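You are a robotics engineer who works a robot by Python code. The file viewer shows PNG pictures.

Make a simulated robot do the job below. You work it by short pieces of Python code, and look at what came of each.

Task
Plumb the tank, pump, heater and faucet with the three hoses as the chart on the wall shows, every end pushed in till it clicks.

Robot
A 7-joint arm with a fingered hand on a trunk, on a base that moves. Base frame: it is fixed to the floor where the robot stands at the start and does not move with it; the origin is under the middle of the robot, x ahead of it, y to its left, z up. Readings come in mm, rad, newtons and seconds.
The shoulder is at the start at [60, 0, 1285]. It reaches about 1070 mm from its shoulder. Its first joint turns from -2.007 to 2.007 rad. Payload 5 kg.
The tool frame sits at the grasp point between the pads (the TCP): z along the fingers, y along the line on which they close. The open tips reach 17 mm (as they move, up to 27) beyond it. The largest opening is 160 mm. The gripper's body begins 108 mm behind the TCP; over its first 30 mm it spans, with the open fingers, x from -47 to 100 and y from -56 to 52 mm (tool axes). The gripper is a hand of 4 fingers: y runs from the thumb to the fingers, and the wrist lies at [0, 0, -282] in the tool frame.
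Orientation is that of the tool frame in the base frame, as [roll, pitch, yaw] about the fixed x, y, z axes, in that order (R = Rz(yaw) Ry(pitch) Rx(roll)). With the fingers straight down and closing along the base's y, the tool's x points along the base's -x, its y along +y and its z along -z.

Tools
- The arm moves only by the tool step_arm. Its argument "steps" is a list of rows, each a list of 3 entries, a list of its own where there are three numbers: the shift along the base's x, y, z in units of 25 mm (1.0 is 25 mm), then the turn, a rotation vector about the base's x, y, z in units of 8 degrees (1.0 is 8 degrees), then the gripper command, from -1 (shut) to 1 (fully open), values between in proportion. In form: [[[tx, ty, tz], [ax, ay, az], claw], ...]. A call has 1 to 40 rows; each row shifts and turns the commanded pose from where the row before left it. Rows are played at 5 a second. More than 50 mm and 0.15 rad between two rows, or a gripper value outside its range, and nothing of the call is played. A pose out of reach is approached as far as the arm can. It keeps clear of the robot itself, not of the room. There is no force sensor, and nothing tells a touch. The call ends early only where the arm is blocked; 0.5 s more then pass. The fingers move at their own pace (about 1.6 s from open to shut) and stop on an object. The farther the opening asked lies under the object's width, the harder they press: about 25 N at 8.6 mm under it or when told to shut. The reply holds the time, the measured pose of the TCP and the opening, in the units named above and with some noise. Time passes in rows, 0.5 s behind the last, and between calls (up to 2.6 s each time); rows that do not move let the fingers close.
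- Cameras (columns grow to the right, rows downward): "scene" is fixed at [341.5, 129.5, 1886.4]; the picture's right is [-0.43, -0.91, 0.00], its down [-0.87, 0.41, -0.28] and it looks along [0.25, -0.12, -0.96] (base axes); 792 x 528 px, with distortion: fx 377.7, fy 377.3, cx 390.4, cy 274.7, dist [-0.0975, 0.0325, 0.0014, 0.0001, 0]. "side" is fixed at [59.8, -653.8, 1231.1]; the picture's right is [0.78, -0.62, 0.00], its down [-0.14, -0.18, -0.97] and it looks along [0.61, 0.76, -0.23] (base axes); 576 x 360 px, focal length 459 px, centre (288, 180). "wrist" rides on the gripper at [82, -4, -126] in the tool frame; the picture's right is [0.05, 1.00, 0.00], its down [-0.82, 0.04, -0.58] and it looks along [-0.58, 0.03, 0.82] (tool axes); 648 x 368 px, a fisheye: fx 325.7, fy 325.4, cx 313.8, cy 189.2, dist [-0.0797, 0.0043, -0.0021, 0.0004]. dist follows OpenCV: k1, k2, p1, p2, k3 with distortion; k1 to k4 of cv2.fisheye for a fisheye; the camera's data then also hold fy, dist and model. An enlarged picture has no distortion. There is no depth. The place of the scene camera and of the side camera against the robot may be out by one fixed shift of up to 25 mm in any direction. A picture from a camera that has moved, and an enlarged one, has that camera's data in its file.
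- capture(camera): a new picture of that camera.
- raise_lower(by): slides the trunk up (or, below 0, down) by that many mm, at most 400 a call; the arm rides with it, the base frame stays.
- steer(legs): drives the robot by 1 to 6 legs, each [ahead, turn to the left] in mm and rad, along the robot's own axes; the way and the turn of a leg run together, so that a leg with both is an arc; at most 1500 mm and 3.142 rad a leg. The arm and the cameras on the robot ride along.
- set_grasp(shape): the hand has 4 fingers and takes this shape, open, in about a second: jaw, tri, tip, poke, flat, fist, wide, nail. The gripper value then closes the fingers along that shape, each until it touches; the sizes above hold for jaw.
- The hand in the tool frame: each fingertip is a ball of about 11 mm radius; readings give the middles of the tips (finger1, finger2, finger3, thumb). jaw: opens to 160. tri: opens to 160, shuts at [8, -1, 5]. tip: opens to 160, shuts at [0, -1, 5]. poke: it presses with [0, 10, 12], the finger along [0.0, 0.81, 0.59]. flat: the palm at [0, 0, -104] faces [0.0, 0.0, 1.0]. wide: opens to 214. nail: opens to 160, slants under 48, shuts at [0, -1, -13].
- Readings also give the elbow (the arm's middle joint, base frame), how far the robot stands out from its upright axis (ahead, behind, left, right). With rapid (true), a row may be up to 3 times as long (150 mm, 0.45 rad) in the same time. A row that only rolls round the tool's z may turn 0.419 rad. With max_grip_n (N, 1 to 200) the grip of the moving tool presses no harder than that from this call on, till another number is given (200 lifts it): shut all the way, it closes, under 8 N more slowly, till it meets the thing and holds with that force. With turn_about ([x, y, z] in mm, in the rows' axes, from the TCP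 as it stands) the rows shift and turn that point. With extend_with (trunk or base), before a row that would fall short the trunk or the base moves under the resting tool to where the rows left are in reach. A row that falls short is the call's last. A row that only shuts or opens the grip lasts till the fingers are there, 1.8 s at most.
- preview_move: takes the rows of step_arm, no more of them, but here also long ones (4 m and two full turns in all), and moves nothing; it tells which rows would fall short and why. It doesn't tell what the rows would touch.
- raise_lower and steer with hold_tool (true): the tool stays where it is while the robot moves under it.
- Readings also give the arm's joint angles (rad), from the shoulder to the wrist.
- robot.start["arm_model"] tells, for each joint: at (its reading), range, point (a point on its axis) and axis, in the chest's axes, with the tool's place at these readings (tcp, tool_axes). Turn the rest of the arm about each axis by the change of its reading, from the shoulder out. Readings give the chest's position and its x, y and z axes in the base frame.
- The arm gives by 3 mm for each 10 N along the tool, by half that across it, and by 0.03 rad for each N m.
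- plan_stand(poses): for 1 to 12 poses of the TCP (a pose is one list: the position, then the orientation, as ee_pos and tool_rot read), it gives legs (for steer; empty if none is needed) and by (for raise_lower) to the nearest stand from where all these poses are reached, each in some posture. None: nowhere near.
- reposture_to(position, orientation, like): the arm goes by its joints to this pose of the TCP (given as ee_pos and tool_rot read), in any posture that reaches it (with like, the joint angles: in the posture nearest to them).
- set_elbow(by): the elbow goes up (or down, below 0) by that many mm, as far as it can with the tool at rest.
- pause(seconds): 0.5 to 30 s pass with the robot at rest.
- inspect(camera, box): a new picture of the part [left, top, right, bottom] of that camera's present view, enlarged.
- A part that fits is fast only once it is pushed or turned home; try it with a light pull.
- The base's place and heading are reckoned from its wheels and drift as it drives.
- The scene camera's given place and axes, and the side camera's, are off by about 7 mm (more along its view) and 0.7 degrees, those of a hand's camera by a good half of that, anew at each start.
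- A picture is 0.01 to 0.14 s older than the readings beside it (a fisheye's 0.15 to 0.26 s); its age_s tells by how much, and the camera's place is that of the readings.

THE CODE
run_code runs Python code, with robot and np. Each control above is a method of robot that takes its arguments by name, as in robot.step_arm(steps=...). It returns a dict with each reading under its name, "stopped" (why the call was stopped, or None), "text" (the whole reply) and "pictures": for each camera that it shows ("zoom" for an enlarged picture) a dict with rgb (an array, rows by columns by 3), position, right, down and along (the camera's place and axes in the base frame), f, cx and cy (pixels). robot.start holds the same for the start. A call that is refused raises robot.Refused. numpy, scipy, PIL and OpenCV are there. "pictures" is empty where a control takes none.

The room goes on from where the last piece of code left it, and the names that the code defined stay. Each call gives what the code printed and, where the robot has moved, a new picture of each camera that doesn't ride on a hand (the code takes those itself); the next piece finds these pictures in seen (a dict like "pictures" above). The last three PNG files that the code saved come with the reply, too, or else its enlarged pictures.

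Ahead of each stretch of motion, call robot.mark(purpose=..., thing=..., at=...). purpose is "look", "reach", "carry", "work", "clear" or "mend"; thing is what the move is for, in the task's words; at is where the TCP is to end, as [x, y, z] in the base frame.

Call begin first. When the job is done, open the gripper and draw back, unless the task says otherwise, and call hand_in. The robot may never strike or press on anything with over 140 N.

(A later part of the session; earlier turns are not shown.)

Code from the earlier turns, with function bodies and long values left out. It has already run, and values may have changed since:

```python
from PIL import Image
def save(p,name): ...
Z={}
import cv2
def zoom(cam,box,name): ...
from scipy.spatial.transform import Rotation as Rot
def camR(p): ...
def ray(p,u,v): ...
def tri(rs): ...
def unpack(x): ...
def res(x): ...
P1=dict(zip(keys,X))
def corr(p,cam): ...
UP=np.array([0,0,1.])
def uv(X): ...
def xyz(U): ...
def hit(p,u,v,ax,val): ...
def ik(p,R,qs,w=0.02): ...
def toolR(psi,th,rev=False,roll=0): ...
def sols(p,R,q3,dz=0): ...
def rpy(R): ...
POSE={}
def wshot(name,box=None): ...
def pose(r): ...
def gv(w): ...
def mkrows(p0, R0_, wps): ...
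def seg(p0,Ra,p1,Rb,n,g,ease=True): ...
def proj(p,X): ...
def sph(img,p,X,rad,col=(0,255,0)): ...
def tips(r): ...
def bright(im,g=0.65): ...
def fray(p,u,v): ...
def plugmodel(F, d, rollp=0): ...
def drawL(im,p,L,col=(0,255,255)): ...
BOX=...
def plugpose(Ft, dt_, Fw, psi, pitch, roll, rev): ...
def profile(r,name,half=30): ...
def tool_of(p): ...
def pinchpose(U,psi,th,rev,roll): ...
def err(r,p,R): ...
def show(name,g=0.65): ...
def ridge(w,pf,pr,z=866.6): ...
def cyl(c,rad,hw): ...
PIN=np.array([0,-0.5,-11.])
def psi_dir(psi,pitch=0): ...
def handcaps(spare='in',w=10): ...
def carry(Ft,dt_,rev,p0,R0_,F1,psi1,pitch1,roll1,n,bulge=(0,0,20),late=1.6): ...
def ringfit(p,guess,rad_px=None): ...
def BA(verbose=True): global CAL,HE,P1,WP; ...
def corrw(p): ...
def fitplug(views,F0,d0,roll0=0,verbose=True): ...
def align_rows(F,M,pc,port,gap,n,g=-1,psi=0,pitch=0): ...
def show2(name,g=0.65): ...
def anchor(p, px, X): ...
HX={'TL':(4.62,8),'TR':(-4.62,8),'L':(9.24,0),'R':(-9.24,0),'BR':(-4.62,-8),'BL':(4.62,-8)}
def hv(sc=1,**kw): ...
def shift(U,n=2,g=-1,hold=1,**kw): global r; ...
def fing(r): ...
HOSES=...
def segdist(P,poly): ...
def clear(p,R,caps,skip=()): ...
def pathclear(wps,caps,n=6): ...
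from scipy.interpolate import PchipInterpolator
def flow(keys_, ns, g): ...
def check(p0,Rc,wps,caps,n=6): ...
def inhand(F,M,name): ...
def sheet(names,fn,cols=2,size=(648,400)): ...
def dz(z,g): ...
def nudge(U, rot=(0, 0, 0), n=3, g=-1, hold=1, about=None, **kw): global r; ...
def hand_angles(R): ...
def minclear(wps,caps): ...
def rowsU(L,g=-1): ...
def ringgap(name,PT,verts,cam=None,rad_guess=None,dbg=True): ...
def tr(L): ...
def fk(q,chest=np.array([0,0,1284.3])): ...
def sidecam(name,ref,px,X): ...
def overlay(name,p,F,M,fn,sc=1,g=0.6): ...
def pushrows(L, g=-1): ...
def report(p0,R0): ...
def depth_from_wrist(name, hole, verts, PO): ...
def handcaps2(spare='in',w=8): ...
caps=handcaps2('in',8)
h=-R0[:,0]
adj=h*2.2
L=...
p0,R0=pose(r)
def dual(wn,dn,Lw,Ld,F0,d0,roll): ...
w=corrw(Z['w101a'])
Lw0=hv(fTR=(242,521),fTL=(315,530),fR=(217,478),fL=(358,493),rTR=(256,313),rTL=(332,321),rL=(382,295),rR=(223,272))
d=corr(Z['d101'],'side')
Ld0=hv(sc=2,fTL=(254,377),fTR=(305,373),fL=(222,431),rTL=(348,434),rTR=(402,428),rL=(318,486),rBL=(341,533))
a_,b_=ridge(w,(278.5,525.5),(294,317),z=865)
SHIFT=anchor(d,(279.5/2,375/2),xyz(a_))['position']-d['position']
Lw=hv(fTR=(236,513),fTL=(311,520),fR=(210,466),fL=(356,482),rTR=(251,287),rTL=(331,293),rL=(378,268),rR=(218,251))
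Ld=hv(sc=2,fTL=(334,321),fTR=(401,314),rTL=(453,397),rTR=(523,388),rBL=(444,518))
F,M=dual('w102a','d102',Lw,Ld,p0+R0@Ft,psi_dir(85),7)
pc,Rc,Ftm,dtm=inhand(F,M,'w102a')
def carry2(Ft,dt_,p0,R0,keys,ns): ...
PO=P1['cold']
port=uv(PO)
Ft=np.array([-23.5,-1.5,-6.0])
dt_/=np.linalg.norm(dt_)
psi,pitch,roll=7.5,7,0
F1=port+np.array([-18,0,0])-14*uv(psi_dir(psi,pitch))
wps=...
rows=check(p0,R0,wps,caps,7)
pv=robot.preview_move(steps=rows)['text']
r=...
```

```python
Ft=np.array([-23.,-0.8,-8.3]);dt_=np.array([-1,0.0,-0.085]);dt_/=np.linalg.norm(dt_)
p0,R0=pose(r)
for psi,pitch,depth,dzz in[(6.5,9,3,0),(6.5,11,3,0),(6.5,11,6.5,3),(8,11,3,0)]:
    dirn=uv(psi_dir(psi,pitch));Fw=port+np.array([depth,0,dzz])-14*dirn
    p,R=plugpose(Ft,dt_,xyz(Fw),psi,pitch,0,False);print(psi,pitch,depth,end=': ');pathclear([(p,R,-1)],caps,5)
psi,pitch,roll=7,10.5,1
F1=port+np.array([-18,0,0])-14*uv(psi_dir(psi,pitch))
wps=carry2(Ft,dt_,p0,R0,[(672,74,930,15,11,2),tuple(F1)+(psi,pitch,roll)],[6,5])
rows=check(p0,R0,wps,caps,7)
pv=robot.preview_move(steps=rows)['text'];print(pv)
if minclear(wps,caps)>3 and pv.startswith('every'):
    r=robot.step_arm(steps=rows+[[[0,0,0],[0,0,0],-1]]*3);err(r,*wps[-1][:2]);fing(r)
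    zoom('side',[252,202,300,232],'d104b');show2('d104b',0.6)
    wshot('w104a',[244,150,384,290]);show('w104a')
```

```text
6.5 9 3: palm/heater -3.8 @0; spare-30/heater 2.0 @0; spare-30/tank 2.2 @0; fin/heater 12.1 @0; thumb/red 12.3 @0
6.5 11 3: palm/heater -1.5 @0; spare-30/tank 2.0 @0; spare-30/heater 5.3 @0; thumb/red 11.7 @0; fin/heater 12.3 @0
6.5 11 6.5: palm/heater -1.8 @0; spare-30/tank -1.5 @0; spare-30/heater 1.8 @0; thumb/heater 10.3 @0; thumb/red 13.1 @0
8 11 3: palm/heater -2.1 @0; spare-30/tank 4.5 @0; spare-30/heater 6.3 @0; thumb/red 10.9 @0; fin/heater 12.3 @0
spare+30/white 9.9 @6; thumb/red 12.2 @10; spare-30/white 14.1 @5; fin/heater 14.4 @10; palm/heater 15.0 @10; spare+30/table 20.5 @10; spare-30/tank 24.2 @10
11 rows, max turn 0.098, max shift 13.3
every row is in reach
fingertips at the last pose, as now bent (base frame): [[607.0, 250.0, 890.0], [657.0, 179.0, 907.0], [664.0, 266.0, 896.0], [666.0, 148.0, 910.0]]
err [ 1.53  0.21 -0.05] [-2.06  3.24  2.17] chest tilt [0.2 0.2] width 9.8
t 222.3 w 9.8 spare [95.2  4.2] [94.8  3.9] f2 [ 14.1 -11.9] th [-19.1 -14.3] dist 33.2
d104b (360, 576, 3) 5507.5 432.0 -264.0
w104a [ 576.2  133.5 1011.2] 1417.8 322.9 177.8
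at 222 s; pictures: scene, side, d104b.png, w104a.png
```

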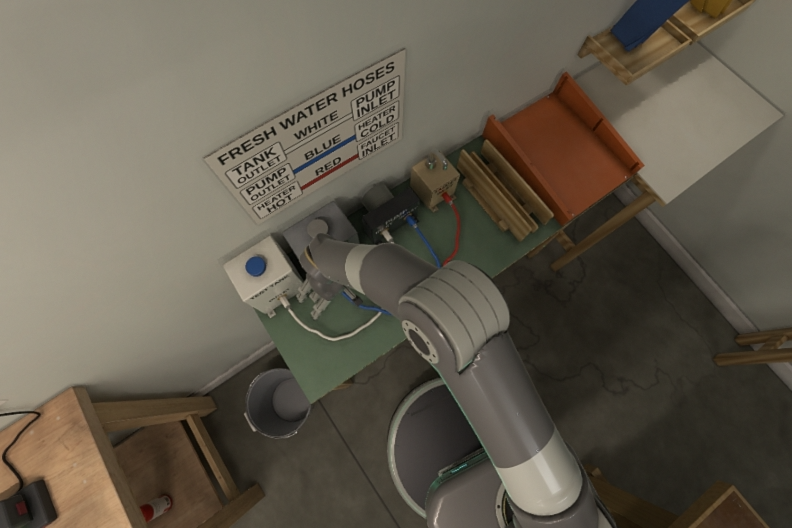

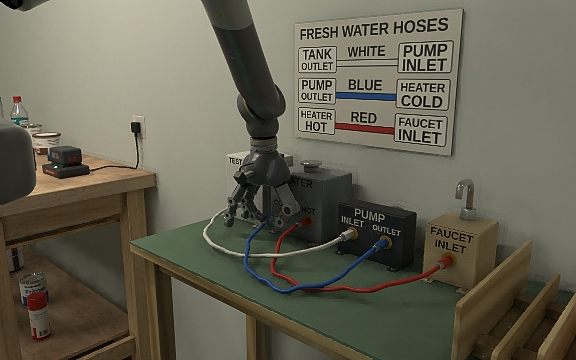

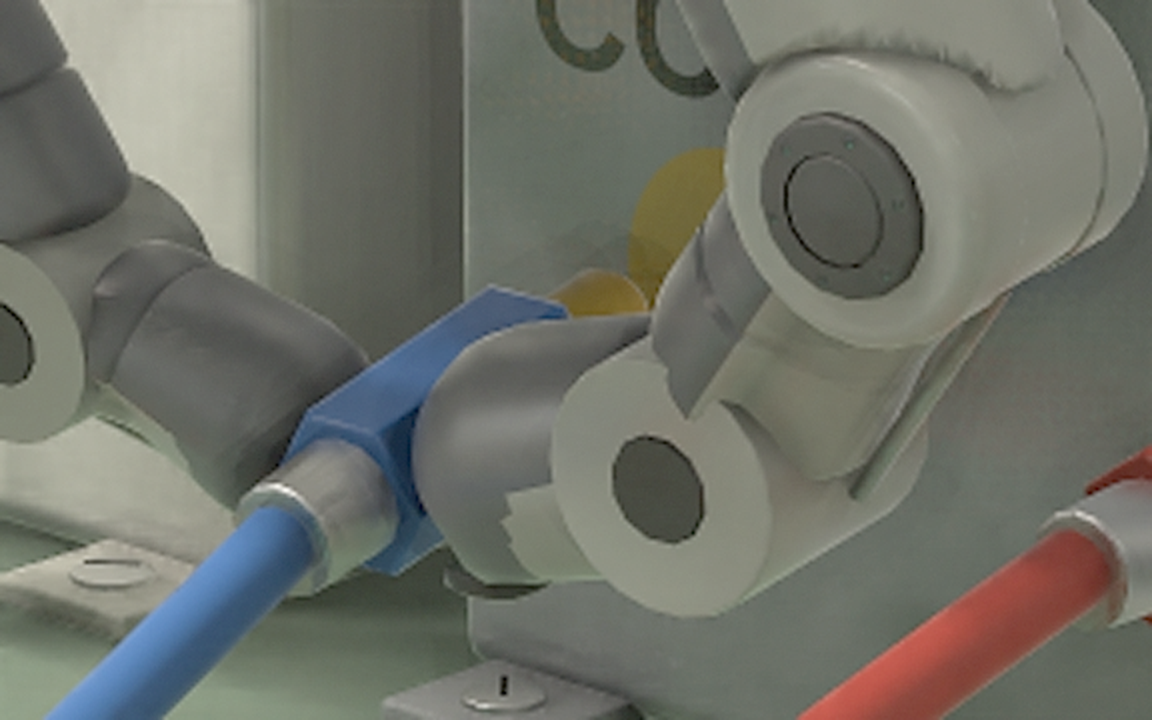

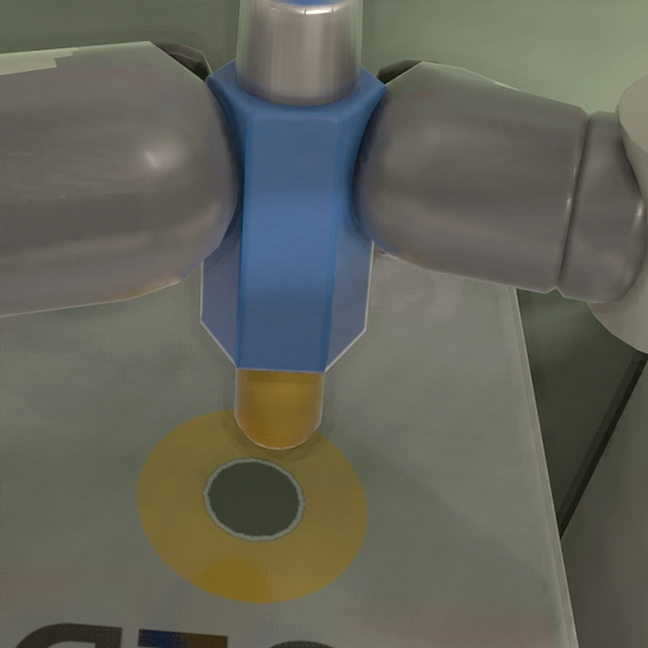

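```python
print(PO, uv(PO))
```

```text
[714.4  177.7  907.11] [733.43  63.38 907.11]
at 222 s; pictures: none, as the robot has not moved
```

```python
w=anchor(corrw(Z['w104a']),(254,500),PO)
d=sidecam('d104b','dCo',(292.7,168.2),PO)
p0,R0=pose(r)
F,M=fitplug([(w,hv(fTR=(237,368),fTL=(326,372),fR=(201,320),fL=(366,328),rTR=(247,112),rTL=(338,118))),(d,hv(sc=2,fTL=(492,286),fTR=(565,307),rTL=(308,408),rTR=(383,431),rBR=(397,575))+[((-40,0,0),(141,269))])],p0+R0@Ft,R0@dt_)
e=uv(F+14*M[:,0]-PO);print('e',e)
hand_angles(R0);print('pinch',uv(p0+R0@PIN))
print(HX)
```

```text
anchor shift [0.06 1.41 0.35]
anchor shift [-0.14  0.22  0.17]
F [703.36  61.95 905.85] tip [717.06  63.85 907.98] psi 7.9 pitch 8.8 roll 1.9 res [-0.2  0.3 -0.3  0.2 -0.3  0.3 -0.1  0.1 -0.9  1.2 -0.2  1.  -0.7  0.4 -0.3  0.1 -0.8  0.5 -0.5  0.2 -0.6  0.8  0.   0.3]
e [-16.37   0.48   0.88]
hand heading 7.2 lean 5.4 roll 0.9  y-axis yaw 7.3
pinch [680.33  59.32 904.94]
{'TL': (4.62, 8), 'TR': (-4.62, 8), 'L': (9.24, 0), 'R': (-9.24, 0), 'BR': (-4.62, -8), 'BL': (4.62, -8), 'T': (0, 9.24), 'UL': (8, 4.62), 'UR': (-8, 4.62), 'DR': (-8, -4.62), 'DL': (8, -4.62), 'D': (0, -9.24)}
at 222 s; pictures: none, as the robot has not moved
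```

View /tmp/w104a.png

```text
The path /tmp/w104a.png does not exist. Please provide a valid path.
```

```python
import os
print(os.getcwd())
wshot('w105');zoom('side',[252,202,300,232],'d105b');zoom('side',[240,150,340,240],'d105')
```

```text
/workdir/runs/start0
w105 [ 576.2  133.5 1011.2] 325.7 313.8 189.2
d105b (360, 576, 3) 5507.5 432.0 -264.0
d105 (360, 576, 3) 1835.8 280.0 120.0
at 222 s; pictures: w105.png, d105b.png, d105.png
```

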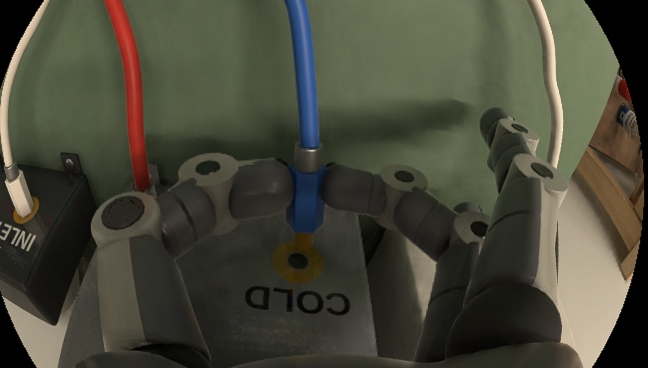

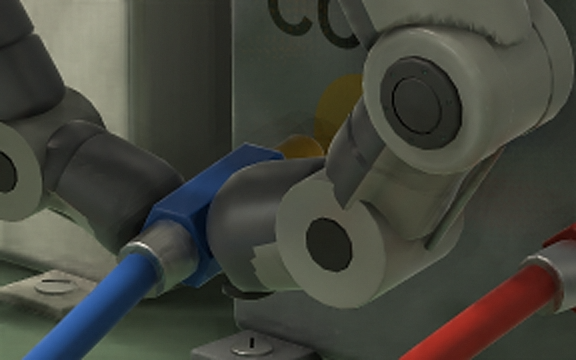

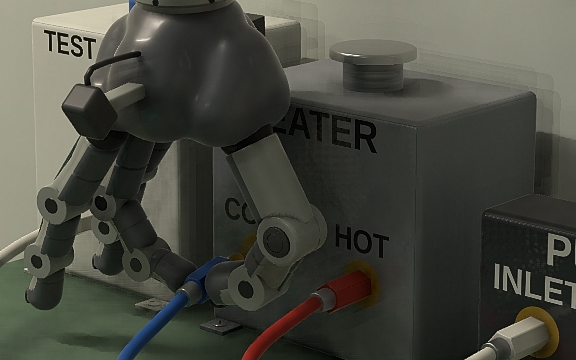

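```python
p0,R0=pose(r)
def trypose(U,rot,spare='in',w_=10,k=4):
    R=Rot.from_rotvec(xyz(np.deg2rad(rot))).as_matrix()@R0;c=p0+R0@PIN+xyz(U)
    o=clear(c-R@PIN,R,handcaps2(spare,w_));s=sorted(o.items(),key=lambda x:x[1])[:k]
    print(U,rot,spare,'pinch',np.round(uv(c),1),[(a,round(b,1)) for a,b in s])
trypose((0,0,0),(0,0,0))
trypose((14,0,-0.5),(0,0,0))
trypose((14,0,-1),(0,-1,1))
trypose((20,0,0),(0,0,0))
trypose((20,0,0),(0,-2,1))
trypose((23,0,1),(0,-3,2))
trypose((23,0,1),(0,-4,3))
print(handcaps2('in',10))
print(BOX)
```

```text
(0, 0, 0) (0, 0, 0) in pinch [680.3  59.3 904.9] [(('thumb', 'red'), np.float64(11.4)), (('palm', 'heater'), np.float64(13.1)), (('fin', 'heater'), np.float64(13.9)), (('spare+30', 'table'), np.float64(20.4))]
(14, 0, -0.5) (0, 0, 0) in pinch [694.3  59.3 904.4] [(('palm', 'heater'), np.float64(0.7)), (('spare-30', 'tank'), np.float64(8.9)), (('spare-30', 'heater'), np.float64(9.9)), (('thumb', 'red'), np.float64(10.3))]
(14, 0, -1) (0, -1, 1) in pinch [694.3  59.3 903.9] [(('palm', 'heater'), np.float64(1.9)), (('thumb', 'red'), np.float64(10.2)), (('spare-30', 'tank'), np.float64(10.5)), (('spare-30', 'heater'), np.float64(12.3))]
(20, 0, 0) (0, 0, 0) in pinch [700.3  59.3 904.9] [(('palm', 'heater'), np.float64(-3.6)), (('spare-30', 'tank'), np.float64(2.9)), (('spare-30', 'heater'), np.float64(3.9)), (('thumb', 'red'), np.float64(10.4))]
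(20, 0, 0) (0, -2, 1) in pinch [700.3  59.3 904.9] [(('palm', 'heater'), np.float64(-0.6)), (('spare-30', 'tank'), np.float64(4.3)), (('spare-30', 'heater'), np.float64(8.1)), (('thumb', 'red'), np.float64(10.6))]
(23, 0, 1) (0, -3, 2) in pinch [703.3  59.3 905.9] [(('palm', 'heater'), np.float64(-0.8)), (('spare-30', 'tank'), np.float64(2.9)), (('spare-30', 'heater'), np.float64(7.5)), (('thumb', 'heater'), np.float64(8.0))]
(23, 0, 1) (0, -4, 3) in pinch [703.3  59.3 905.9] [(('palm', 'heater'), np.float64(0.5)), (('spare-30', 'tank'), np.float64(4.5)), (('thumb', 'heater'), np.float64(7.3)), (('spare-30', 'heater'), np.float64(10.0))]
[('spare+30', (30, 38, -108), (30, 72, -57), 12), ('spare+30', (30, 72, -57), (30, 88, -19), 12), ('spare+30', (30, 88, -19), (30, 96, 4), 11), ('spare-30', (-30, 38, -108), (-30, 72, -57), 12), ('spare-30', (-30, 72, -57), (-30, 88, -19), 12), ('spare-30', (-30, 88, -19), (-30, 96, 4), 11), ('f2', (0, 38, -108), (0, 62.0, -56.0), 12), ('f2', (0, 62.0, -56.0), (0, 39.0, -19), 12), ('f2', (0, 39.0, -19), (0, 14.0, -11.5), 11), ('thumb', (0, -30, -108), (0, -63.0, -50.0), 14), ('thumb', (0, -63.0, -50.0), (0, -44.0, -14), 14), ('thumb', (0, -44.0, -14), (0, -17.0, -12), 13), ('palm', (-22, -28, -130), (-22, -28, -160), 28), ('palm', (-22, 26, -130), (-22, 26, -160), 28), ('palm', (22, -28, -130), (22, -28, -160), 28), ('palm', (22, 26, -130), (22, 26, -160), 28), ('cam', (88, -14, -134), (88, 6, -134), 20), ('strut', (45, -4, -140), (85, -4, -134), 10), ('wrist', (0, 0, -170), (0, 0, -282), 48), ('fin', (-40, 2, -128.5), (-61, 2, -128.5), 6), ('fin', (-61, 2, -128.5), (-61, 2, -147), 6)]
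{'tank': ((733, 850), (127, 263), (857, 1027)), 'heater': ((732, 850), (-55, 99), (857, 1008)), 'pump': ((732, 790), (-256, -101), (857, 968)), 'faucet': ((732, 830), (-397, -299), (857, 968)), 'spout': ((745, 815), (-356, -340), (1014, 1048)), 'spoutpost': ((790, 826), (-366, -330), (968, 1030)), 'board': ((488, 800), (-470, -453), (857, 962)), 'rackbase': ((540, 770), (-470, -438), (857, 877)), 'table': ((454.5, 850), (-900, 287), (830, 857.3)), 'wall': ((845, 900), (-2000, 2000), (0, 2000)), 'caps': ((768, 822), (-7, 47), (857, 1030)), 'tcap': ((763, 816), (170, 224), (857, 1045))}
at 222 s; pictures: none, as the robot has not moved
```

```python
p0,R0=pose(r)
robot.mark(purpose='work',thing='blue hose end into heater cold port',at=[float(x) for x in p0+xyz((20,0,0))])
nudge([13.8,-0.4,-1.3],rot=(0,-0.7,0),n=4,hold=3)
hand_angles(pose(r)[1])
wshot('w106a',[244,150,384,290]);zoom('side',[256,202,304,232],'d106b');zoom('side',[240,150,340,240],'d106')
```

```text
t 223.8 pinch moved [12.37  1.42 -1.01] at [692.7   60.74 903.93] tilt [0.2 0.1] width 9.7 None
hand heading 7.2 lean 6.1 roll 1.0  y-axis yaw 7.3
w106a [ 587.9  136.2 1009.1] 1417.8 322.9 177.8
d106b (360, 576, 3) 5507.5 384.0 -264.0
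d106 (360, 576, 3) 1835.8 280.0 120.0
at 224 s; pictures: scene, side, w106a.png, d106b.png, d106.png
```

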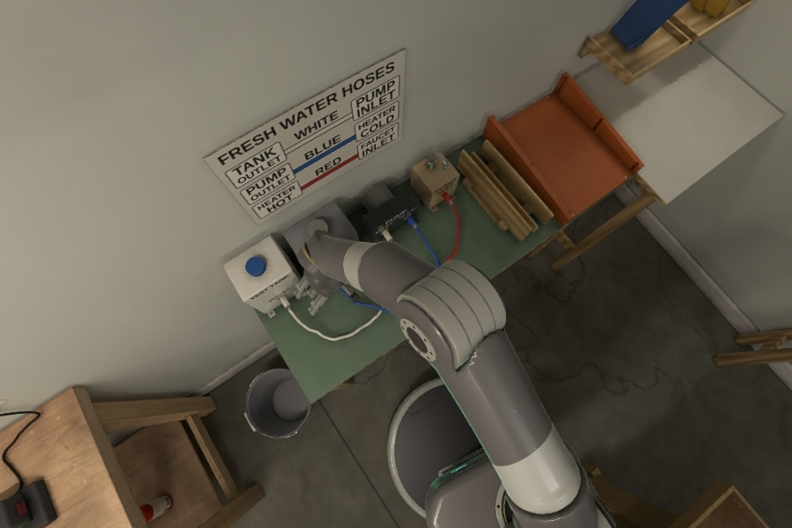

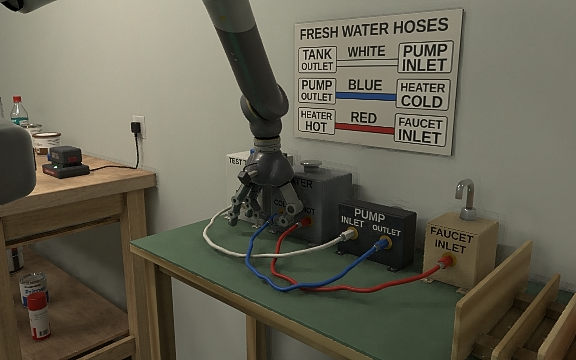

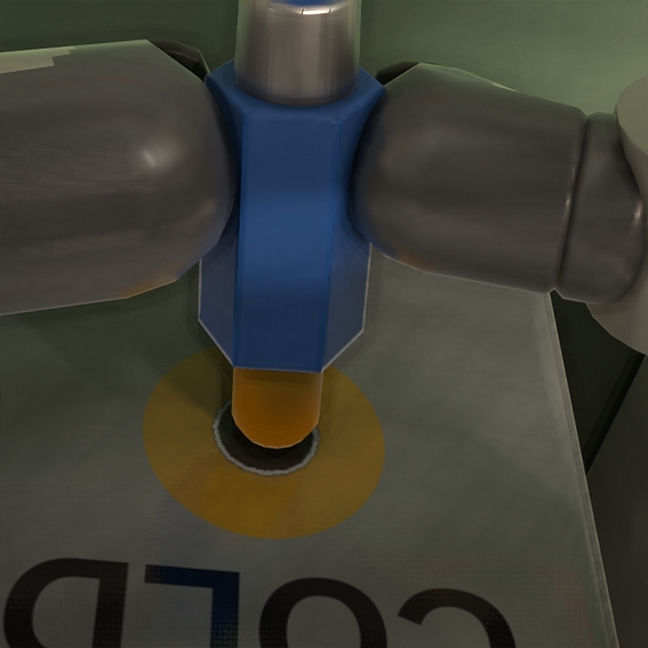

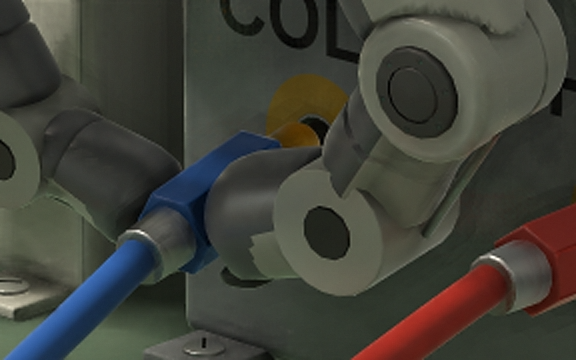

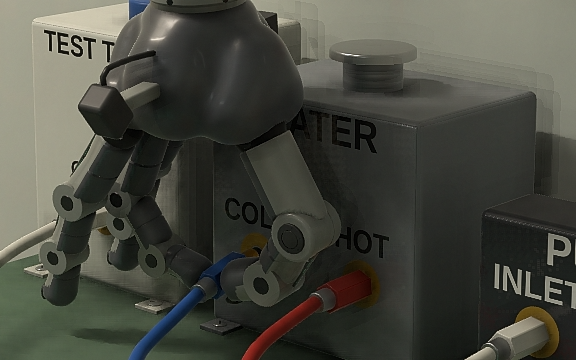

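```python
w=anchor(corrw(Z['w106a']),(266,433),PO)
d=sidecam('d106b','dCo',(292.7,168.2),PO)
p0,R0=pose(r)
F,M=fitplug([(w,hv(fTR=(234,368),fTL=(323,371),fR=(198,320),fL=(363,328),rTR=(245,113),rTL=(335,119))),(d,hv(fTL=(241,130),fTR=(279,139),rTL=(150,191),rTR=(188,202),rBR=(195,274))+[((-40,0,0),(138,256))])],p0+R0@Ft,R0@dt_)
e=uv(F+14*M[:,0]-PO);print('e',e)
print(proj(d,PO),proj(d,F+14*M[:,0]),proj(w,F+14*M[:,0]))
print(ringgap('w106a',PO,[(234,368),(323,371)]))
show2 if False else None
```

```text
anchor shift [0.39 1.25 0.72]
anchor shift [-0.14  0.22  0.17]
F [716.22  62.2  905.75] tip [729.91  63.96 908.05] psi 7.3 pitch 9.5 roll 1.9 res [-0.1  0.2 -0.2  0.2 -0.3  0.1  0.   0.  -0.7  0.8  0.1  0.6 -0.4  0.1 -0.4  0.2 -0.5  0.4 -0.4  0.1 -0.4  0.6  0.2  0.1]
e [-3.52  0.59  0.94]
[316.88 144.44] [302.55 143.27] [275.63 421.06]
w106a ring n 76 centre off [ 0.   -1.36 -0.91] r 14.33 rms 0.02
-1.0:[11.1 13.6]; -0.5:[10.7 13.2]; 0.0:[10.3 12.8]; 0.5:[10.  12.4]; 1.0:[ 9.6 11.9]; 1.5:[ 9.2 11.5]; 2.0:[ 8.9 11.1]; 2.5:[ 8.5 10.7]
[264.67 433.74]
at 224 s; pictures: none, as the robot has not moved
```

```python
p0,R0=pose(r)
rows=pushrows([((2.0,-0.6,-0.9),(0,0,0)),((2.5,0,0),(0,-0.3,0)),((3,0.2,0.6),(0,-1,0.3)),((3,0.3,1.2),(0,-1,0.4)),((2.5,0.3,1.2),(0,-0.8,0.3))])+[[[0,0,0],[0,0,0],-1]]
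r=robot.step_arm(steps=rows,max_grip_n=22);report(p0,R0)
wshot('w107a',[244,150,384,290]);zoom('side',[256,202,304,232],'d107b');zoom('side',[240,150,340,240],'d107')
```

```text
t 225.3 pinch moved [ 8.59 -1.77  1.03] at [701.28  58.98 904.96] tilt [-0.8  0. ] w 9.7 None
hand heading 8.1 lean 9.0 roll 0.5  y-axis yaw 8.2
w107a [ 590.4  135.7 1004.6] 1417.8 322.9 177.8
d107b (360, 576, 3) 5507.5 384.0 -264.0
d107 (360, 576, 3) 1835.8 280.0 120.0
at 225 s; pictures: scene, side, w107a.png, d107b.png, d107.png
```

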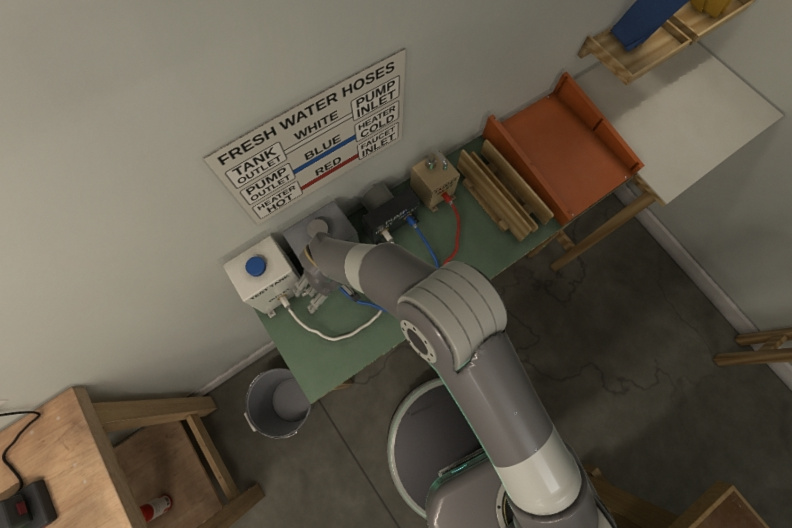

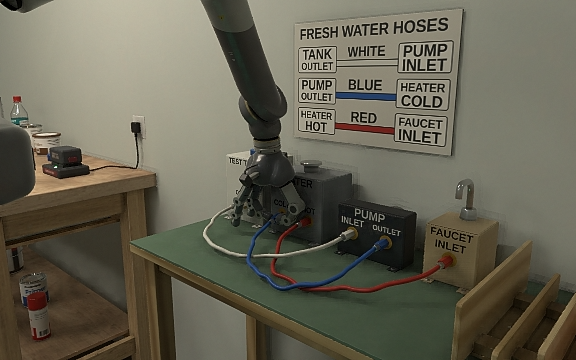

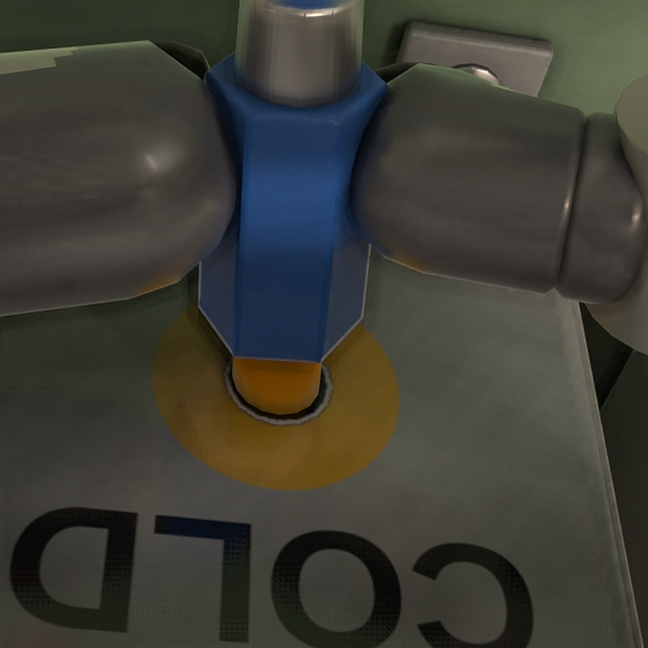

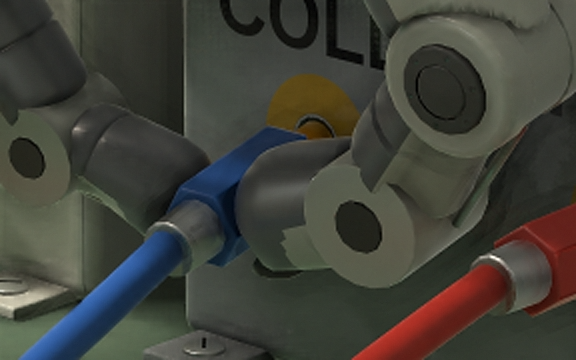

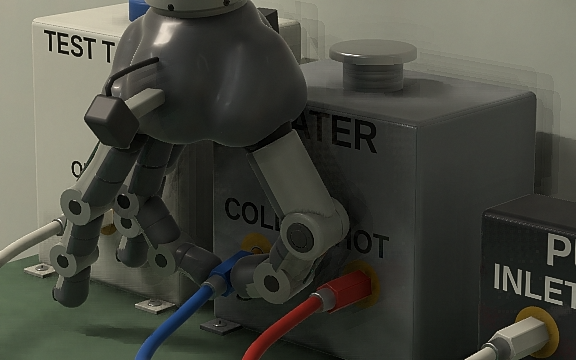

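```python
depth_from_wrist('w107a',(278,383),hv(fTR=(234,357),fTL=(322,361),fR=(198,305),fL=(363,316),rTR=(247,116),rTL=(337,121)),PO)
w=anchor(corrw(Z['w107a']),(278,383),PO)
d=sidecam('d107b','dCo',(292.7,168.2),PO)
p0,R0=pose(r)
F,M=fitplug([(w,hv(fTR=(234,357),fTL=(322,361),fR=(198,305),fL=(363,316),rTR=(247,116),rTL=(337,121))),(d,hv(fTL=(266,127),fTR=(304,135),rTL=(179,187),rTR=(217,198),rBR=(222,267))+[((-40,0,0),(168,252))])],p0+R0@Ft,R0@dt_)
e=uv(F+14*M[:,0]-PO);print('e',e)
trypose((0,0,0),(0,0,0));trypose((2,0,2),(0,-1,0));trypose((3,1,3),(0,-2,0))
```

```text
anchor shift [0.19 0.07 0.27]
w107a depth 3.4 psi 7.5 pitch 10.0 roll 1.9 dv 0.0 res [ 0.1 -0.4 -0.3  0.1 -0.4  0.2  0.5 -0.4 -2.  -0.   2.1  0.5  2.5  0.1]
anchor shift [0.19 0.07 0.27]
anchor shift [-0.14  0.22  0.17]
F [723.31  61.84 904.99] tip [737.    63.77 907.22] psi 8.0 pitch 9.2 roll 1.8 res [-0.   0.1 -0.1  0.2 -0.1  0.2  0.1 -0.1 -0.7  0.4  0.1  0.5 -0.1 -0.1 -0.1  0.2 -0.5  0.2 -0.4 -0.1 -0.1  0.9  0.1 -0.1]
e [3.57 0.39 0.11]
(0, 0, 0) (0, 0, 0) in pinch [701.3  59.  905. ] [(('palm', 'heater'), np.float64(1.4)), (('spare-30', 'tank'), np.float64(2.9)), (('spare-30', 'heater'), np.float64(9.8)), (('thumb', 'red'), np.float64(10.2))]
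(2, 0, 2) (0, -1, 0) in pinch [703.3  59.  907. ] [(('spare-30', 'tank'), np.float64(0.7)), (('palm', 'heater'), np.float64(2.8)), (('thumb', 'heater'), np.float64(9.0)), (('spare-30', 'heater'), np.float64(9.5))]
(3, 1, 3) (0, -2, 0) in pinch [704.3  60.  908. ] [(('spare-30', 'tank'), np.float64(-0.4)), (('palm', 'heater'), np.float64(4.4)), (('thumb', 'heater'), np.float64(8.0)), (('spare-30', 'heater'), np.float64(10.3))]
at 225 s; pictures: none, as the robot has not moved
```

```python
p0,R0=pose(r)
rows=pushrows([((1.5,0.7,1.3),(0,0,0.3)),((1.5,0.7,1.3),(0,-0.2,0.3)),((1.3,0.4,0.9),(0,-0.2,0.2))])+[[[0,0,0],[0,0,0],-1]]
r=robot.step_arm(steps=rows,max_grip_n=24);report(p0,R0)
wshot('w108a',[244,150,384,290]);zoom('side',[256,202,304,232],'d108b');zoom('side',[232,180,312,240],'d108')
```

```text
t 226.3 pinch moved [2.64 0.37 3.39] at [703.92  59.35 908.35] tilt [-0.7 -0.1] w 8.9 None
hand heading 8.9 lean 9.3 roll 0.4  y-axis yaw 9.0
w108a [ 592.8  134.2 1006. ] 1417.8 322.9 177.8
d108b (360, 576, 3) 5507.5 384.0 -264.0
d108 (360, 576, 3) 2753.8 384.0 0.0
at 226 s; pictures: scene, side, w108a.png, d108b.png, d108.png
```

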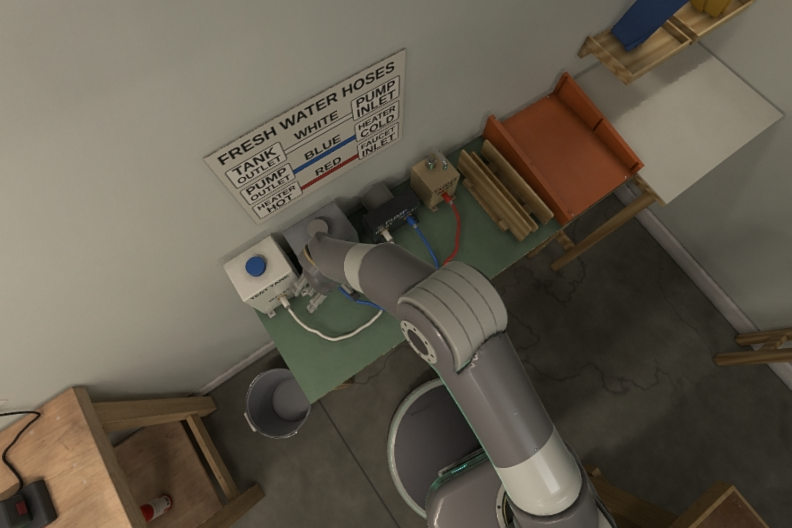

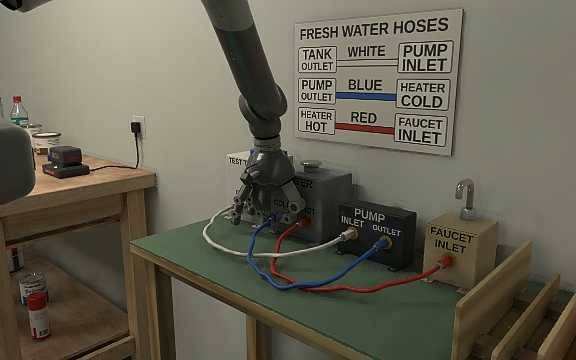

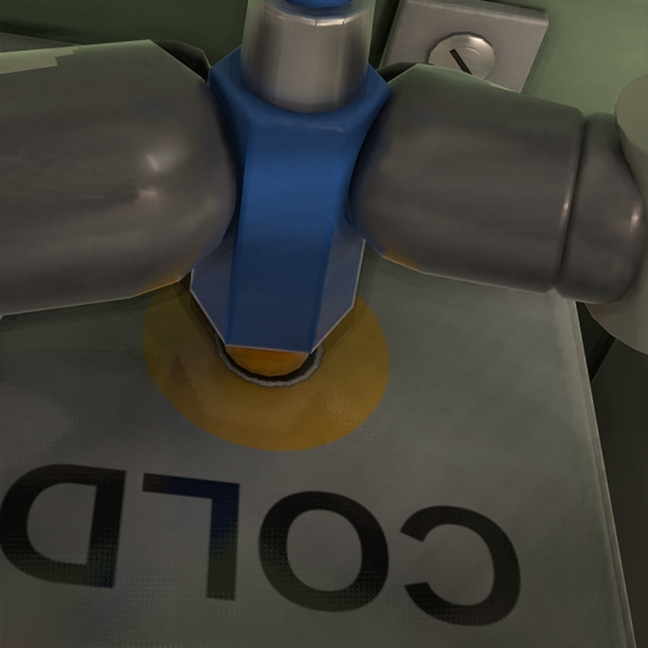

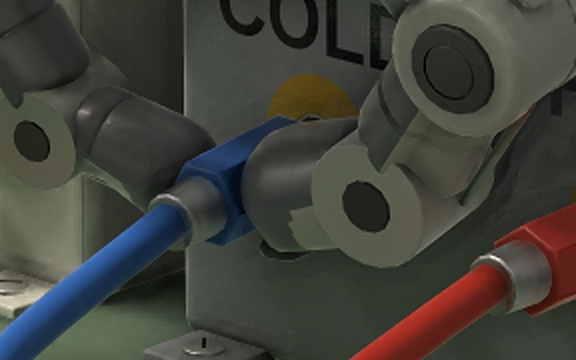

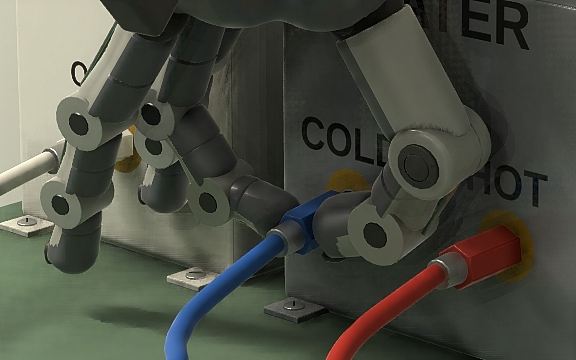

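```python
vv=hv(fTR=(226,346),fTL=(311,352),fR=(191,287),fL=(354,304),rTR=(250,123),rTL=(339,131))
depth_from_wrist('w108a',(270,347),vv,PO)
w=anchor(corrw(Z['w108a']),(270,347),PO)
d=sidecam('d108b','dCo',(292.7,168.2),PO)
p0,R0=pose(r)
F,M=fitplug([(w,vv),(d,hv(fTL=(276,116),fTR=(313,125),rTL=(187,165),rTR=(225,176),rBR=(226,246))+[((-40,0,0),(170,221))])],p0+R0@Ft,R0@dt_)
e=uv(F+14*M[:,0]-PO);print('e',e)
print(tips(r) if callable(tips) else '')
print(HOSES['white'][:4],HOSES['red'][:4])
for U,rot in [((0,0,0),(0,0,0)),((-6,0,0),(0,0,0)),((-6,0,0),(4,0,0)),((-10,0,2),(6,0,0)),((-17,0,5),(8,-1,0)),((-17,0,5),(5,-1,0)),((-17,0,5),(0,-1,0)),((-9,0,5),(8,-1,0))]:
    trypose(U,rot,'out',8,k=5)
for U,rot in [((-17,0,5),(8,-1,0)),((-9,0,6),(8,-1,0)),((-9,0,6),(4,-1,0)),((-9,0,6),(0,-1,0))]:
    trypose(U,rot,'in',8,k=5)
```

```text
anchor shift [0.49 1.44 0.92]
w108a depth 6.1 psi 6.0 pitch 5.2 roll 2.5 dv -0.2 res [-0.2 -0.7  0.4  0.4 -0.6  0.7  0.7  0.1 -2.4 -0.6  2.4  0.4  0.1 -0.4]
anchor shift [0.49 1.44 0.92]
anchor shift [-0.14  0.22  0.17]
F [725.94  62.21 906.04] tip [739.81  63.89 906.99] psi 6.9 pitch 3.9 roll 2.0 res [-0.1  0.1  0.   0.2 -0.2  0.4  0.1 -0.1 -1.   0.6 -0.1  0.6 -0.1  0.2  0.1  0.2 -0.7 -0.1 -0.7 -0.4 -0.5  1.   0.3  0.6]
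e [ 6.38  0.52 -0.12]
[array([630.77, 251.98, 889.25]), array([681.43, 182.99, 909.38]), array([686.71, 269.63, 899.2 ]), array([690.9 , 150.83, 911.61])]
[[733. 200. 907.]
 [693. 200. 906.]
 [667. 196. 904.]
 [639. 190. 901.]] [[733. -17. 907.]
 [693. -17. 906.]
 [640. -22. 897.]
 [595. -40. 885.]]
(0, 0, 0) (0, 0, 0) out pinch [703.9  59.4 908.4] [(('spare+30', 'white'), np.float64(0.2)), (('spare-30', 'white'), np.float64(0.9)), (('palm', 'heater'), np.float64(2.0)), (('thumb', 'heater'), np.float64(7.9)), (('spare-30', 'tank'), np.float64(8.0))]
(-6, 0, 0) (0, 0, 0) out pinch [697.9  59.4 908.4] [(('spare+30', 'white'), np.float64(-0.8)), (('spare-30', 'white'), np.float64(1.0)), (('palm', 'heater'), np.float64(6.5)), (('thumb', 'red'), np.float64(13.1)), (('thumb', 'heater'), np.float64(13.9))]
(-6, 0, 0) (4, 0, 0) out pinch [697.9  59.4 908.4] [(('spare+30', 'white'), np.float64(3.9)), (('palm', 'heater'), np.float64(5.2)), (('spare-30', 'white'), np.float64(8.2)), (('thumb', 'red'), np.float64(10.5)), (('thumb', 'heater'), np.float64(13.9))]
(-10, 0, 2) (6, 0, 0) out pinch [693.9  59.4 910.4] [(('spare+30', 'white'), np.float64(8.6)), (('palm', 'heater'), np.float64(8.9)), (('thumb', 'red'), np.float64(10.2)), (('spare-30', 'white'), np.float64(14.0)), (('thumb', 'heater'), np.float64(17.9))]
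(-17, 0, 5) (8, -1, 0) out pinch [686.9  59.4 913.4] [(('thumb', 'red'), np.float64(10.8)), (('spare+30', 'white'), np.float64(14.1)), (('palm', 'heater'), np.float64(17.6)), (('spare-30', 'white'), np.float64(21.3)), (('thumb', 'heater'), np.float64(24.9))]
(-17, 0, 5) (5, -1, 0) out pinch [686.9  59.4 913.4] [(('spare+30', 'white'), np.float64(8.3)), (('thumb', 'red'), np.float64(12.8)), (('spare-30', 'white'), np.float64(14.9)), (('palm', 'heater'), np.float64(18.6)), (('thumb', 'heater'), np.float64(25.0))]
(-17, 0, 5) (0, -1, 0) out pinch [686.9  59.4 913.4] [(('spare+30', 'white'), np.float64(-0.3)), (('spare-30', 'white'), np.float64(4.9)), (('thumb', 'red'), np.float64(15.8)), (('palm', 'heater'), np.float64(20.2)), (('thumb', 'heater'), np.float64(25.0))]
(-9, 0, 5) (8, -1, 0) out pinch [694.9  59.4 913.4] [(('thumb', 'red'), np.float64(10.7)), (('palm', 'heater'), np.float64(10.7)), (('spare+30', 'white'), np.float64(14.1)), (('thumb', 'heater'), np.float64(16.9)), (('spare-30', 'tank'), np.float64(17.6))]
(-17, 0, 5) (8, -1, 0) in pinch [686.9  59.4 913.4] [(('thumb', 'red'), np.float64(10.8)), (('palm', 'heater'), np.float64(17.6)), (('spare-30', 'tank'), np.float64(18.4)), (('spare+30', 'white'), np.float64(21.8)), (('thumb', 'heater'), np.float64(24.9))]
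(-9, 0, 6) (8, -1, 0) in pinch [694.9  59.4 914.4] [(('spare-30', 'tank'), np.float64(10.4)), (('palm', 'heater'), np.float64(11.2)), (('thumb', 'red'), np.float64(11.3)), (('thumb', 'heater'), np.float64(16.9)), (('spare-30', 'heater'), np.float64(17.8))]
(-9, 0, 6) (4, -1, 0) in pinch [694.9  59.4 914.4] [(('spare-30', 'tank'), np.float64(10.4)), (('palm', 'heater'), np.float64(12.9)), (('thumb', 'red'), np.float64(13.8)), (('thumb', 'heater'), np.float64(17.0)), (('spare-30', 'heater'), np.float64(18.3))]
(-9, 0, 6) (0, -1, 0) in pinch [694.9  59.4 914.4] [(('spare-30', 'tank'), np.float64(10.3)), (('palm', 'heater'), np.float64(14.3)), (('thumb', 'red'), np.float64(16.2)), (('thumb', 'heater'), np.float64(17.0)), (('spare-30', 'heater'), np.float64(18.9))]
at 226 s; pictures: none, as the robot has not moved
```

```python
nudge([-5,0,0.3],rot=(3,0,0),n=2,hold=0,max_grip_n=8)
nudge([-9,0.5,2.5],rot=(3,-0.7,-1),n=4,hold=1,max_grip_n=1)
hand_angles(pose(r)[1])
wshot('w109a',[244,150,384,290]);zoom('side',[256,202,304,232],'d109b');zoom('side',[222,180,312,240],'d109')
```

```text
t 227.1 pinch moved [0.01 2.4  0.64] at [703.93  61.75 908.99] tilt [-0.2  0.1] width 9.5 None
t 228.6 pinch moved [-7.92 -1.55  3.69] at [696.01  60.2  912.67] tilt [0.2 0. ] width 10.5 None
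hand heading 7.3 lean 11.2 roll 6.0  y-axis yaw 8.5
w109a [ 586.2  124.8 1007.6] 1417.8 322.9 177.8
d109b (360, 576, 3) 5507.5 384.0 -264.0
d109 (360, 576, 3) 2753.8 414.0 0.0
at 229 s; pictures: scene, side, w109a.png, d109b.png, d109.png
```

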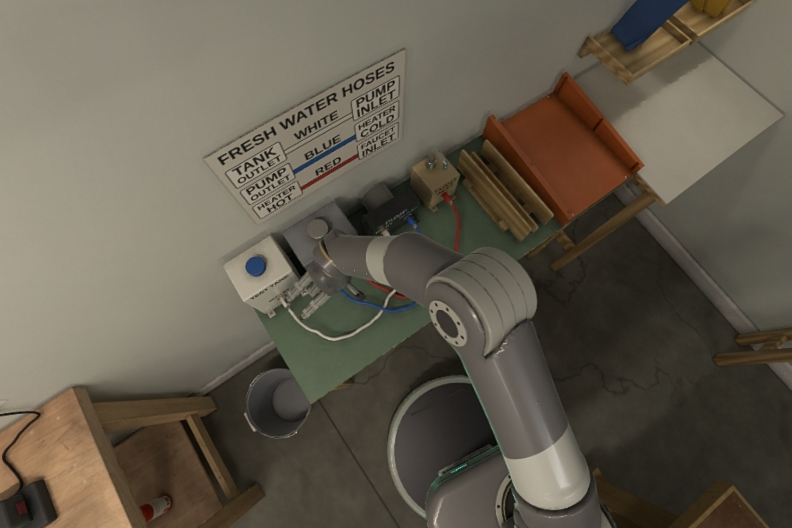

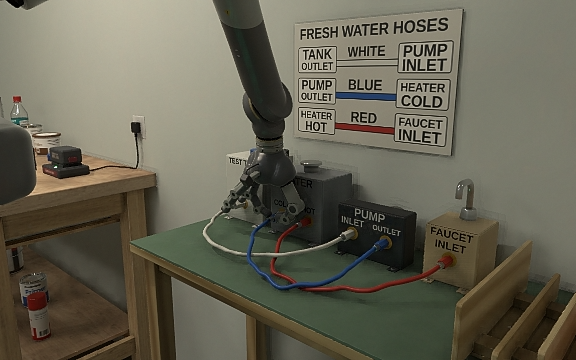

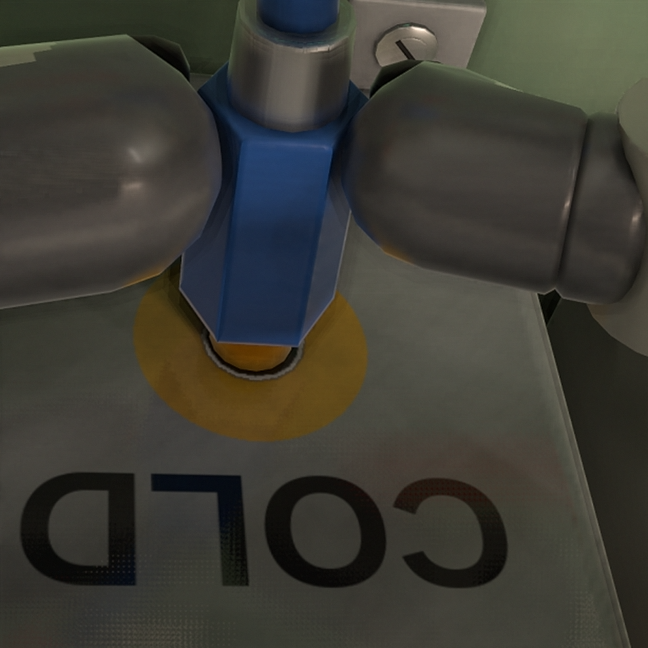

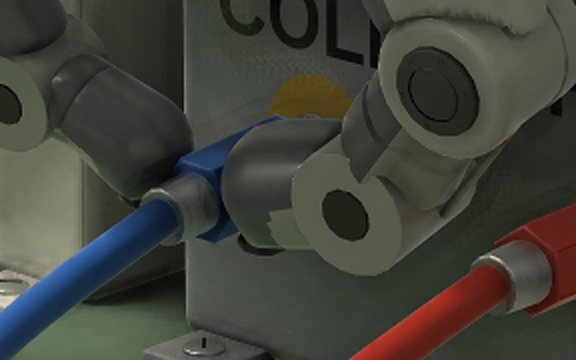

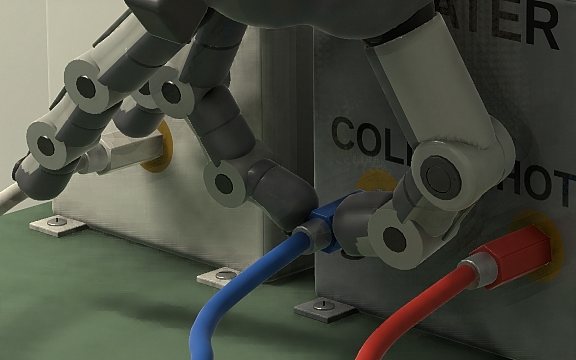

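```python
depth_from_wrist('w109a',(253,341),hv(fTR=(218,341),fTL=(301,346),fR=(181,289),fL=(336,297),rTR=(243,139),rTL=(333,148)),PO)
nudge([-9.5,0,1.3],rot=(0,0,-0.5),n=3,hold=2,max_grip_n=1)
hand_angles(pose(r)[1])
wshot('w110a',[244,150,384,290]);zoom('side',[256,202,304,232],'d110b');zoom('side',[222,180,312,240],'d110')
```

```text
anchor shift [-0.07  1.25  0.28]
w109a depth 5.6 psi 4.0 pitch 4.4 roll 4.3 dv 0.1 res [ 0.2  0.6 -0.5  0.3 -0.6 -0.5  0.7  0.1 -0.7  0.4  0.9 -0.8 -0.3  0.2]
t 230.1 pinch moved [-9.62 -1.3   2.6 ] at [686.39  58.9  915.28] tilt [0.  0.1] width 5.7 None
hand heading 7.0 lean 11.2 roll 6.0  y-axis yaw 8.2
w110a [ 576.4  124.7 1010.3] 1417.8 322.9 177.8
d110b (360, 576, 3) 5507.5 384.0 -264.0
d110 (360, 576, 3) 2753.8 414.0 0.0
at 230 s; pictures: scene, side, w110a.png, d110b.png, d110.png
```

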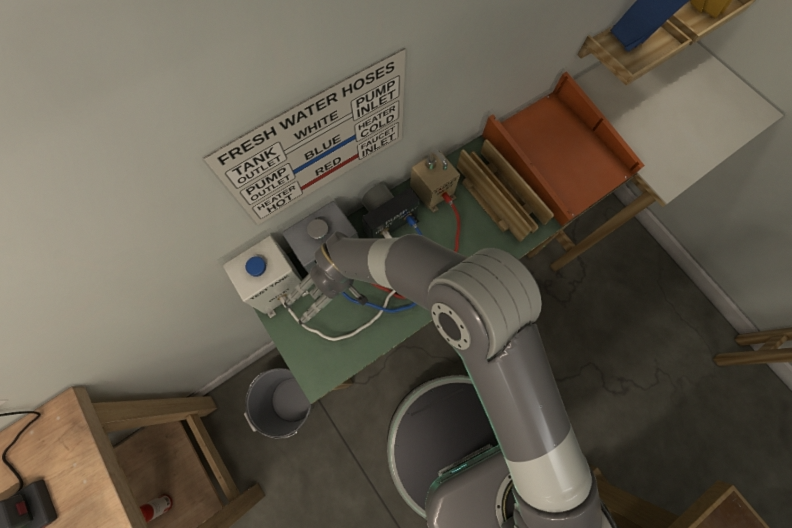

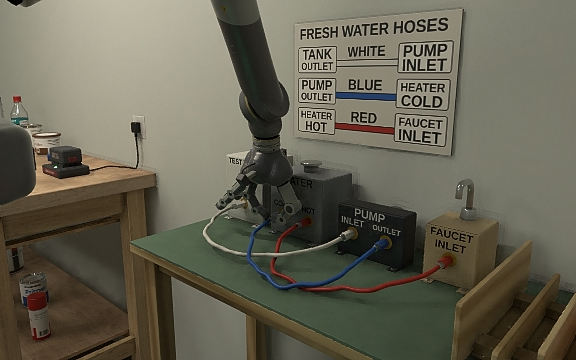

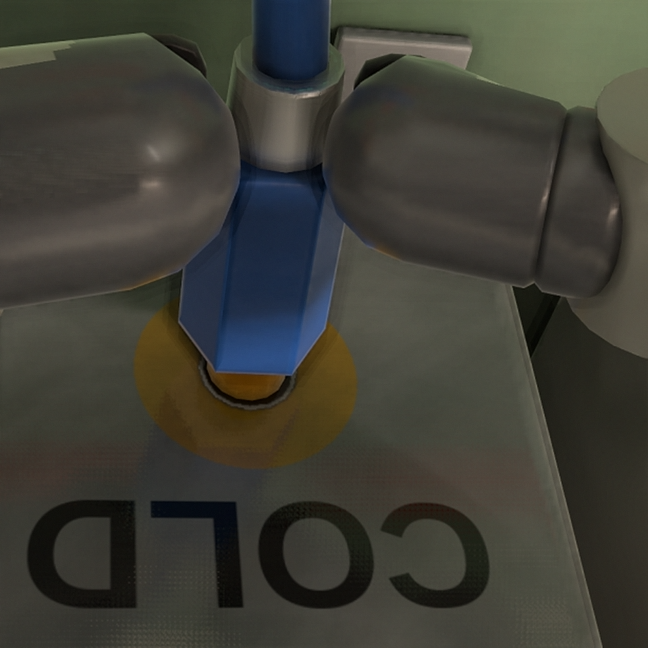

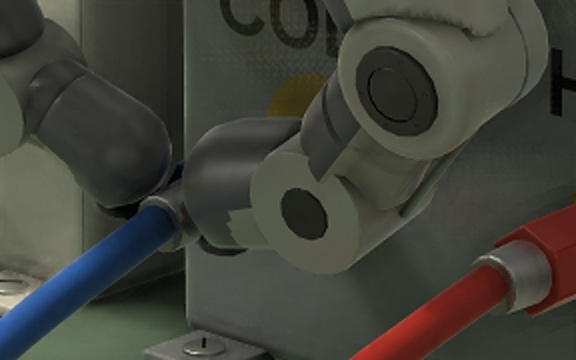

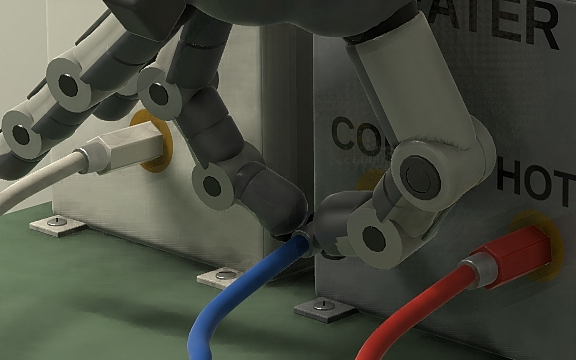

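```python
vv=hv(fTR=(217,372),fTL=(294,374),fR=(179,322),fL=(328,326),rTR=(243,181),rTL=(323,183))
depth_from_wrist('w110a',(247,372),vv,PO)
w=anchor(corrw(Z['w110a']),(247,372),PO)
d=sidecam('d110b','dCo',(292.7,168.2),PO)
p0,R0=pose(r)
F,M=fitplug([(w,vv),(d,[((-40,0,0),(160,221))])],p0+R0@Ft,R0@dt_)
print('ferrule mid in tool',R0.T@(F-35*M[:,0]-p0),'hex rear',R0.T@(F-30*M[:,0]-p0),'PIN',PIN)
print([k for k in Z if k[0]=='w'][-50:])
for k in Z:
    if k[0]=='w' and POSE.get(k) is not None:
        pp,RR=POSE[k];u_=uv(pp+RR@PIN)
        if 682<u_[0]<690 and u_[2]<920: print(k,np.round(u_,1),Z[k]['rgb'].shape)
```

```text
anchor shift [-0.04  0.42  0.06]
w110a depth 5.4 psi 3.2 pitch 5.8 roll 2.0 dv 0.1 res [ 0.1  0.2  0.4  0.1 -0.6 -0.  -0.2  0.1 -1.8 -0.5  1.9  0.4  0.4  0.3]
anchor shift [-0.04  0.42  0.06]
anchor shift [-0.14  0.22  0.17]
F [724.62  62.87 906.19] tip [738.54  63.82 907.3 ] psi 3.9 pitch 4.6 roll 1.5 res [ 0.1  0.2  0.2  0.  -0.2  0.  -0.  -0.2 -0.7  0.4  0.2  0.5 -0.7  0.7]
ferrule mid in tool [-1.22 -0.69  1.39] hex rear [-6.18 -1.02  1.93] PIN [  0.   -0.5 -11. ]
['w68a', 'w69a', 'w70a', 'w71a', 'w71c', 'w72c', 'w73', 'w73a', 'w73b', 'w74a', 'w75a', 'w76a', 'w77a', 'w78a', 'w79a', 'w80a', 'w80c', 'w80', 'w81a', 'w82a', 'w83a', 'w84a', 'w85a', 'w85c', 'w86c', 'w87c', 'w88a', 'w89a', 'w90a', 'w91a', 'w92a', 'w93a', 'w94a', 'w95a', 'w96a', 'w97a', 'w98c', 'w99c', 'w100', 'w100a', 'w101a', 'w102a', 'w103a', 'w104a', 'w105', 'w106a', 'w107a', 'w108a', 'w109a', 'w110a']
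at 230 s; pictures: none, as the robot has not moved
```

```python
ks=['w93a','w94a','w95a','w96a','w97a','w82a','w83a','w84a','w110a']
ims=[]
for k in ks:
    im=Z[k]['rgb'].copy();im=cv2.resize(im,(400,400));cv2.putText(im,k,(5,390),cv2.FONT_HERSHEY_SIMPLEX,0.8,(255,255,255),2);ims.append(im)
Image.fromarray(np.vstack([np.hstack(ims[i:i+3]) for i in (0,3,6)])).save('cmp.png')
ks=[k for k in Z if k[0]=='d' and k[-1]=='b'][-16:];print(ks)
ims=[]
for k in ks:
    im=cv2.resize(Z[k]['rgb'],(384,240));cv2.putText(im,k,(5,230),cv2.FONT_HERSHEY_SIMPLEX,0.7,(255,255,255),2);ims.append(im)
Image.fromarray(np.vstack([np.hstack(ims[i:i+4]) for i in (0,4,8,12)])).save('cmp2.png')
```

```text
['d85b', 'd88b', 'd91b', 'd92b', 'd93b', 'd94b', 'd96b', 'd97b', 'd98b', 'd104b', 'd105b', 'd106b', 'd107b', 'd108b', 'd109b', 'd110b']
at 230 s; pictures: cmp.png, cmp2.png
```

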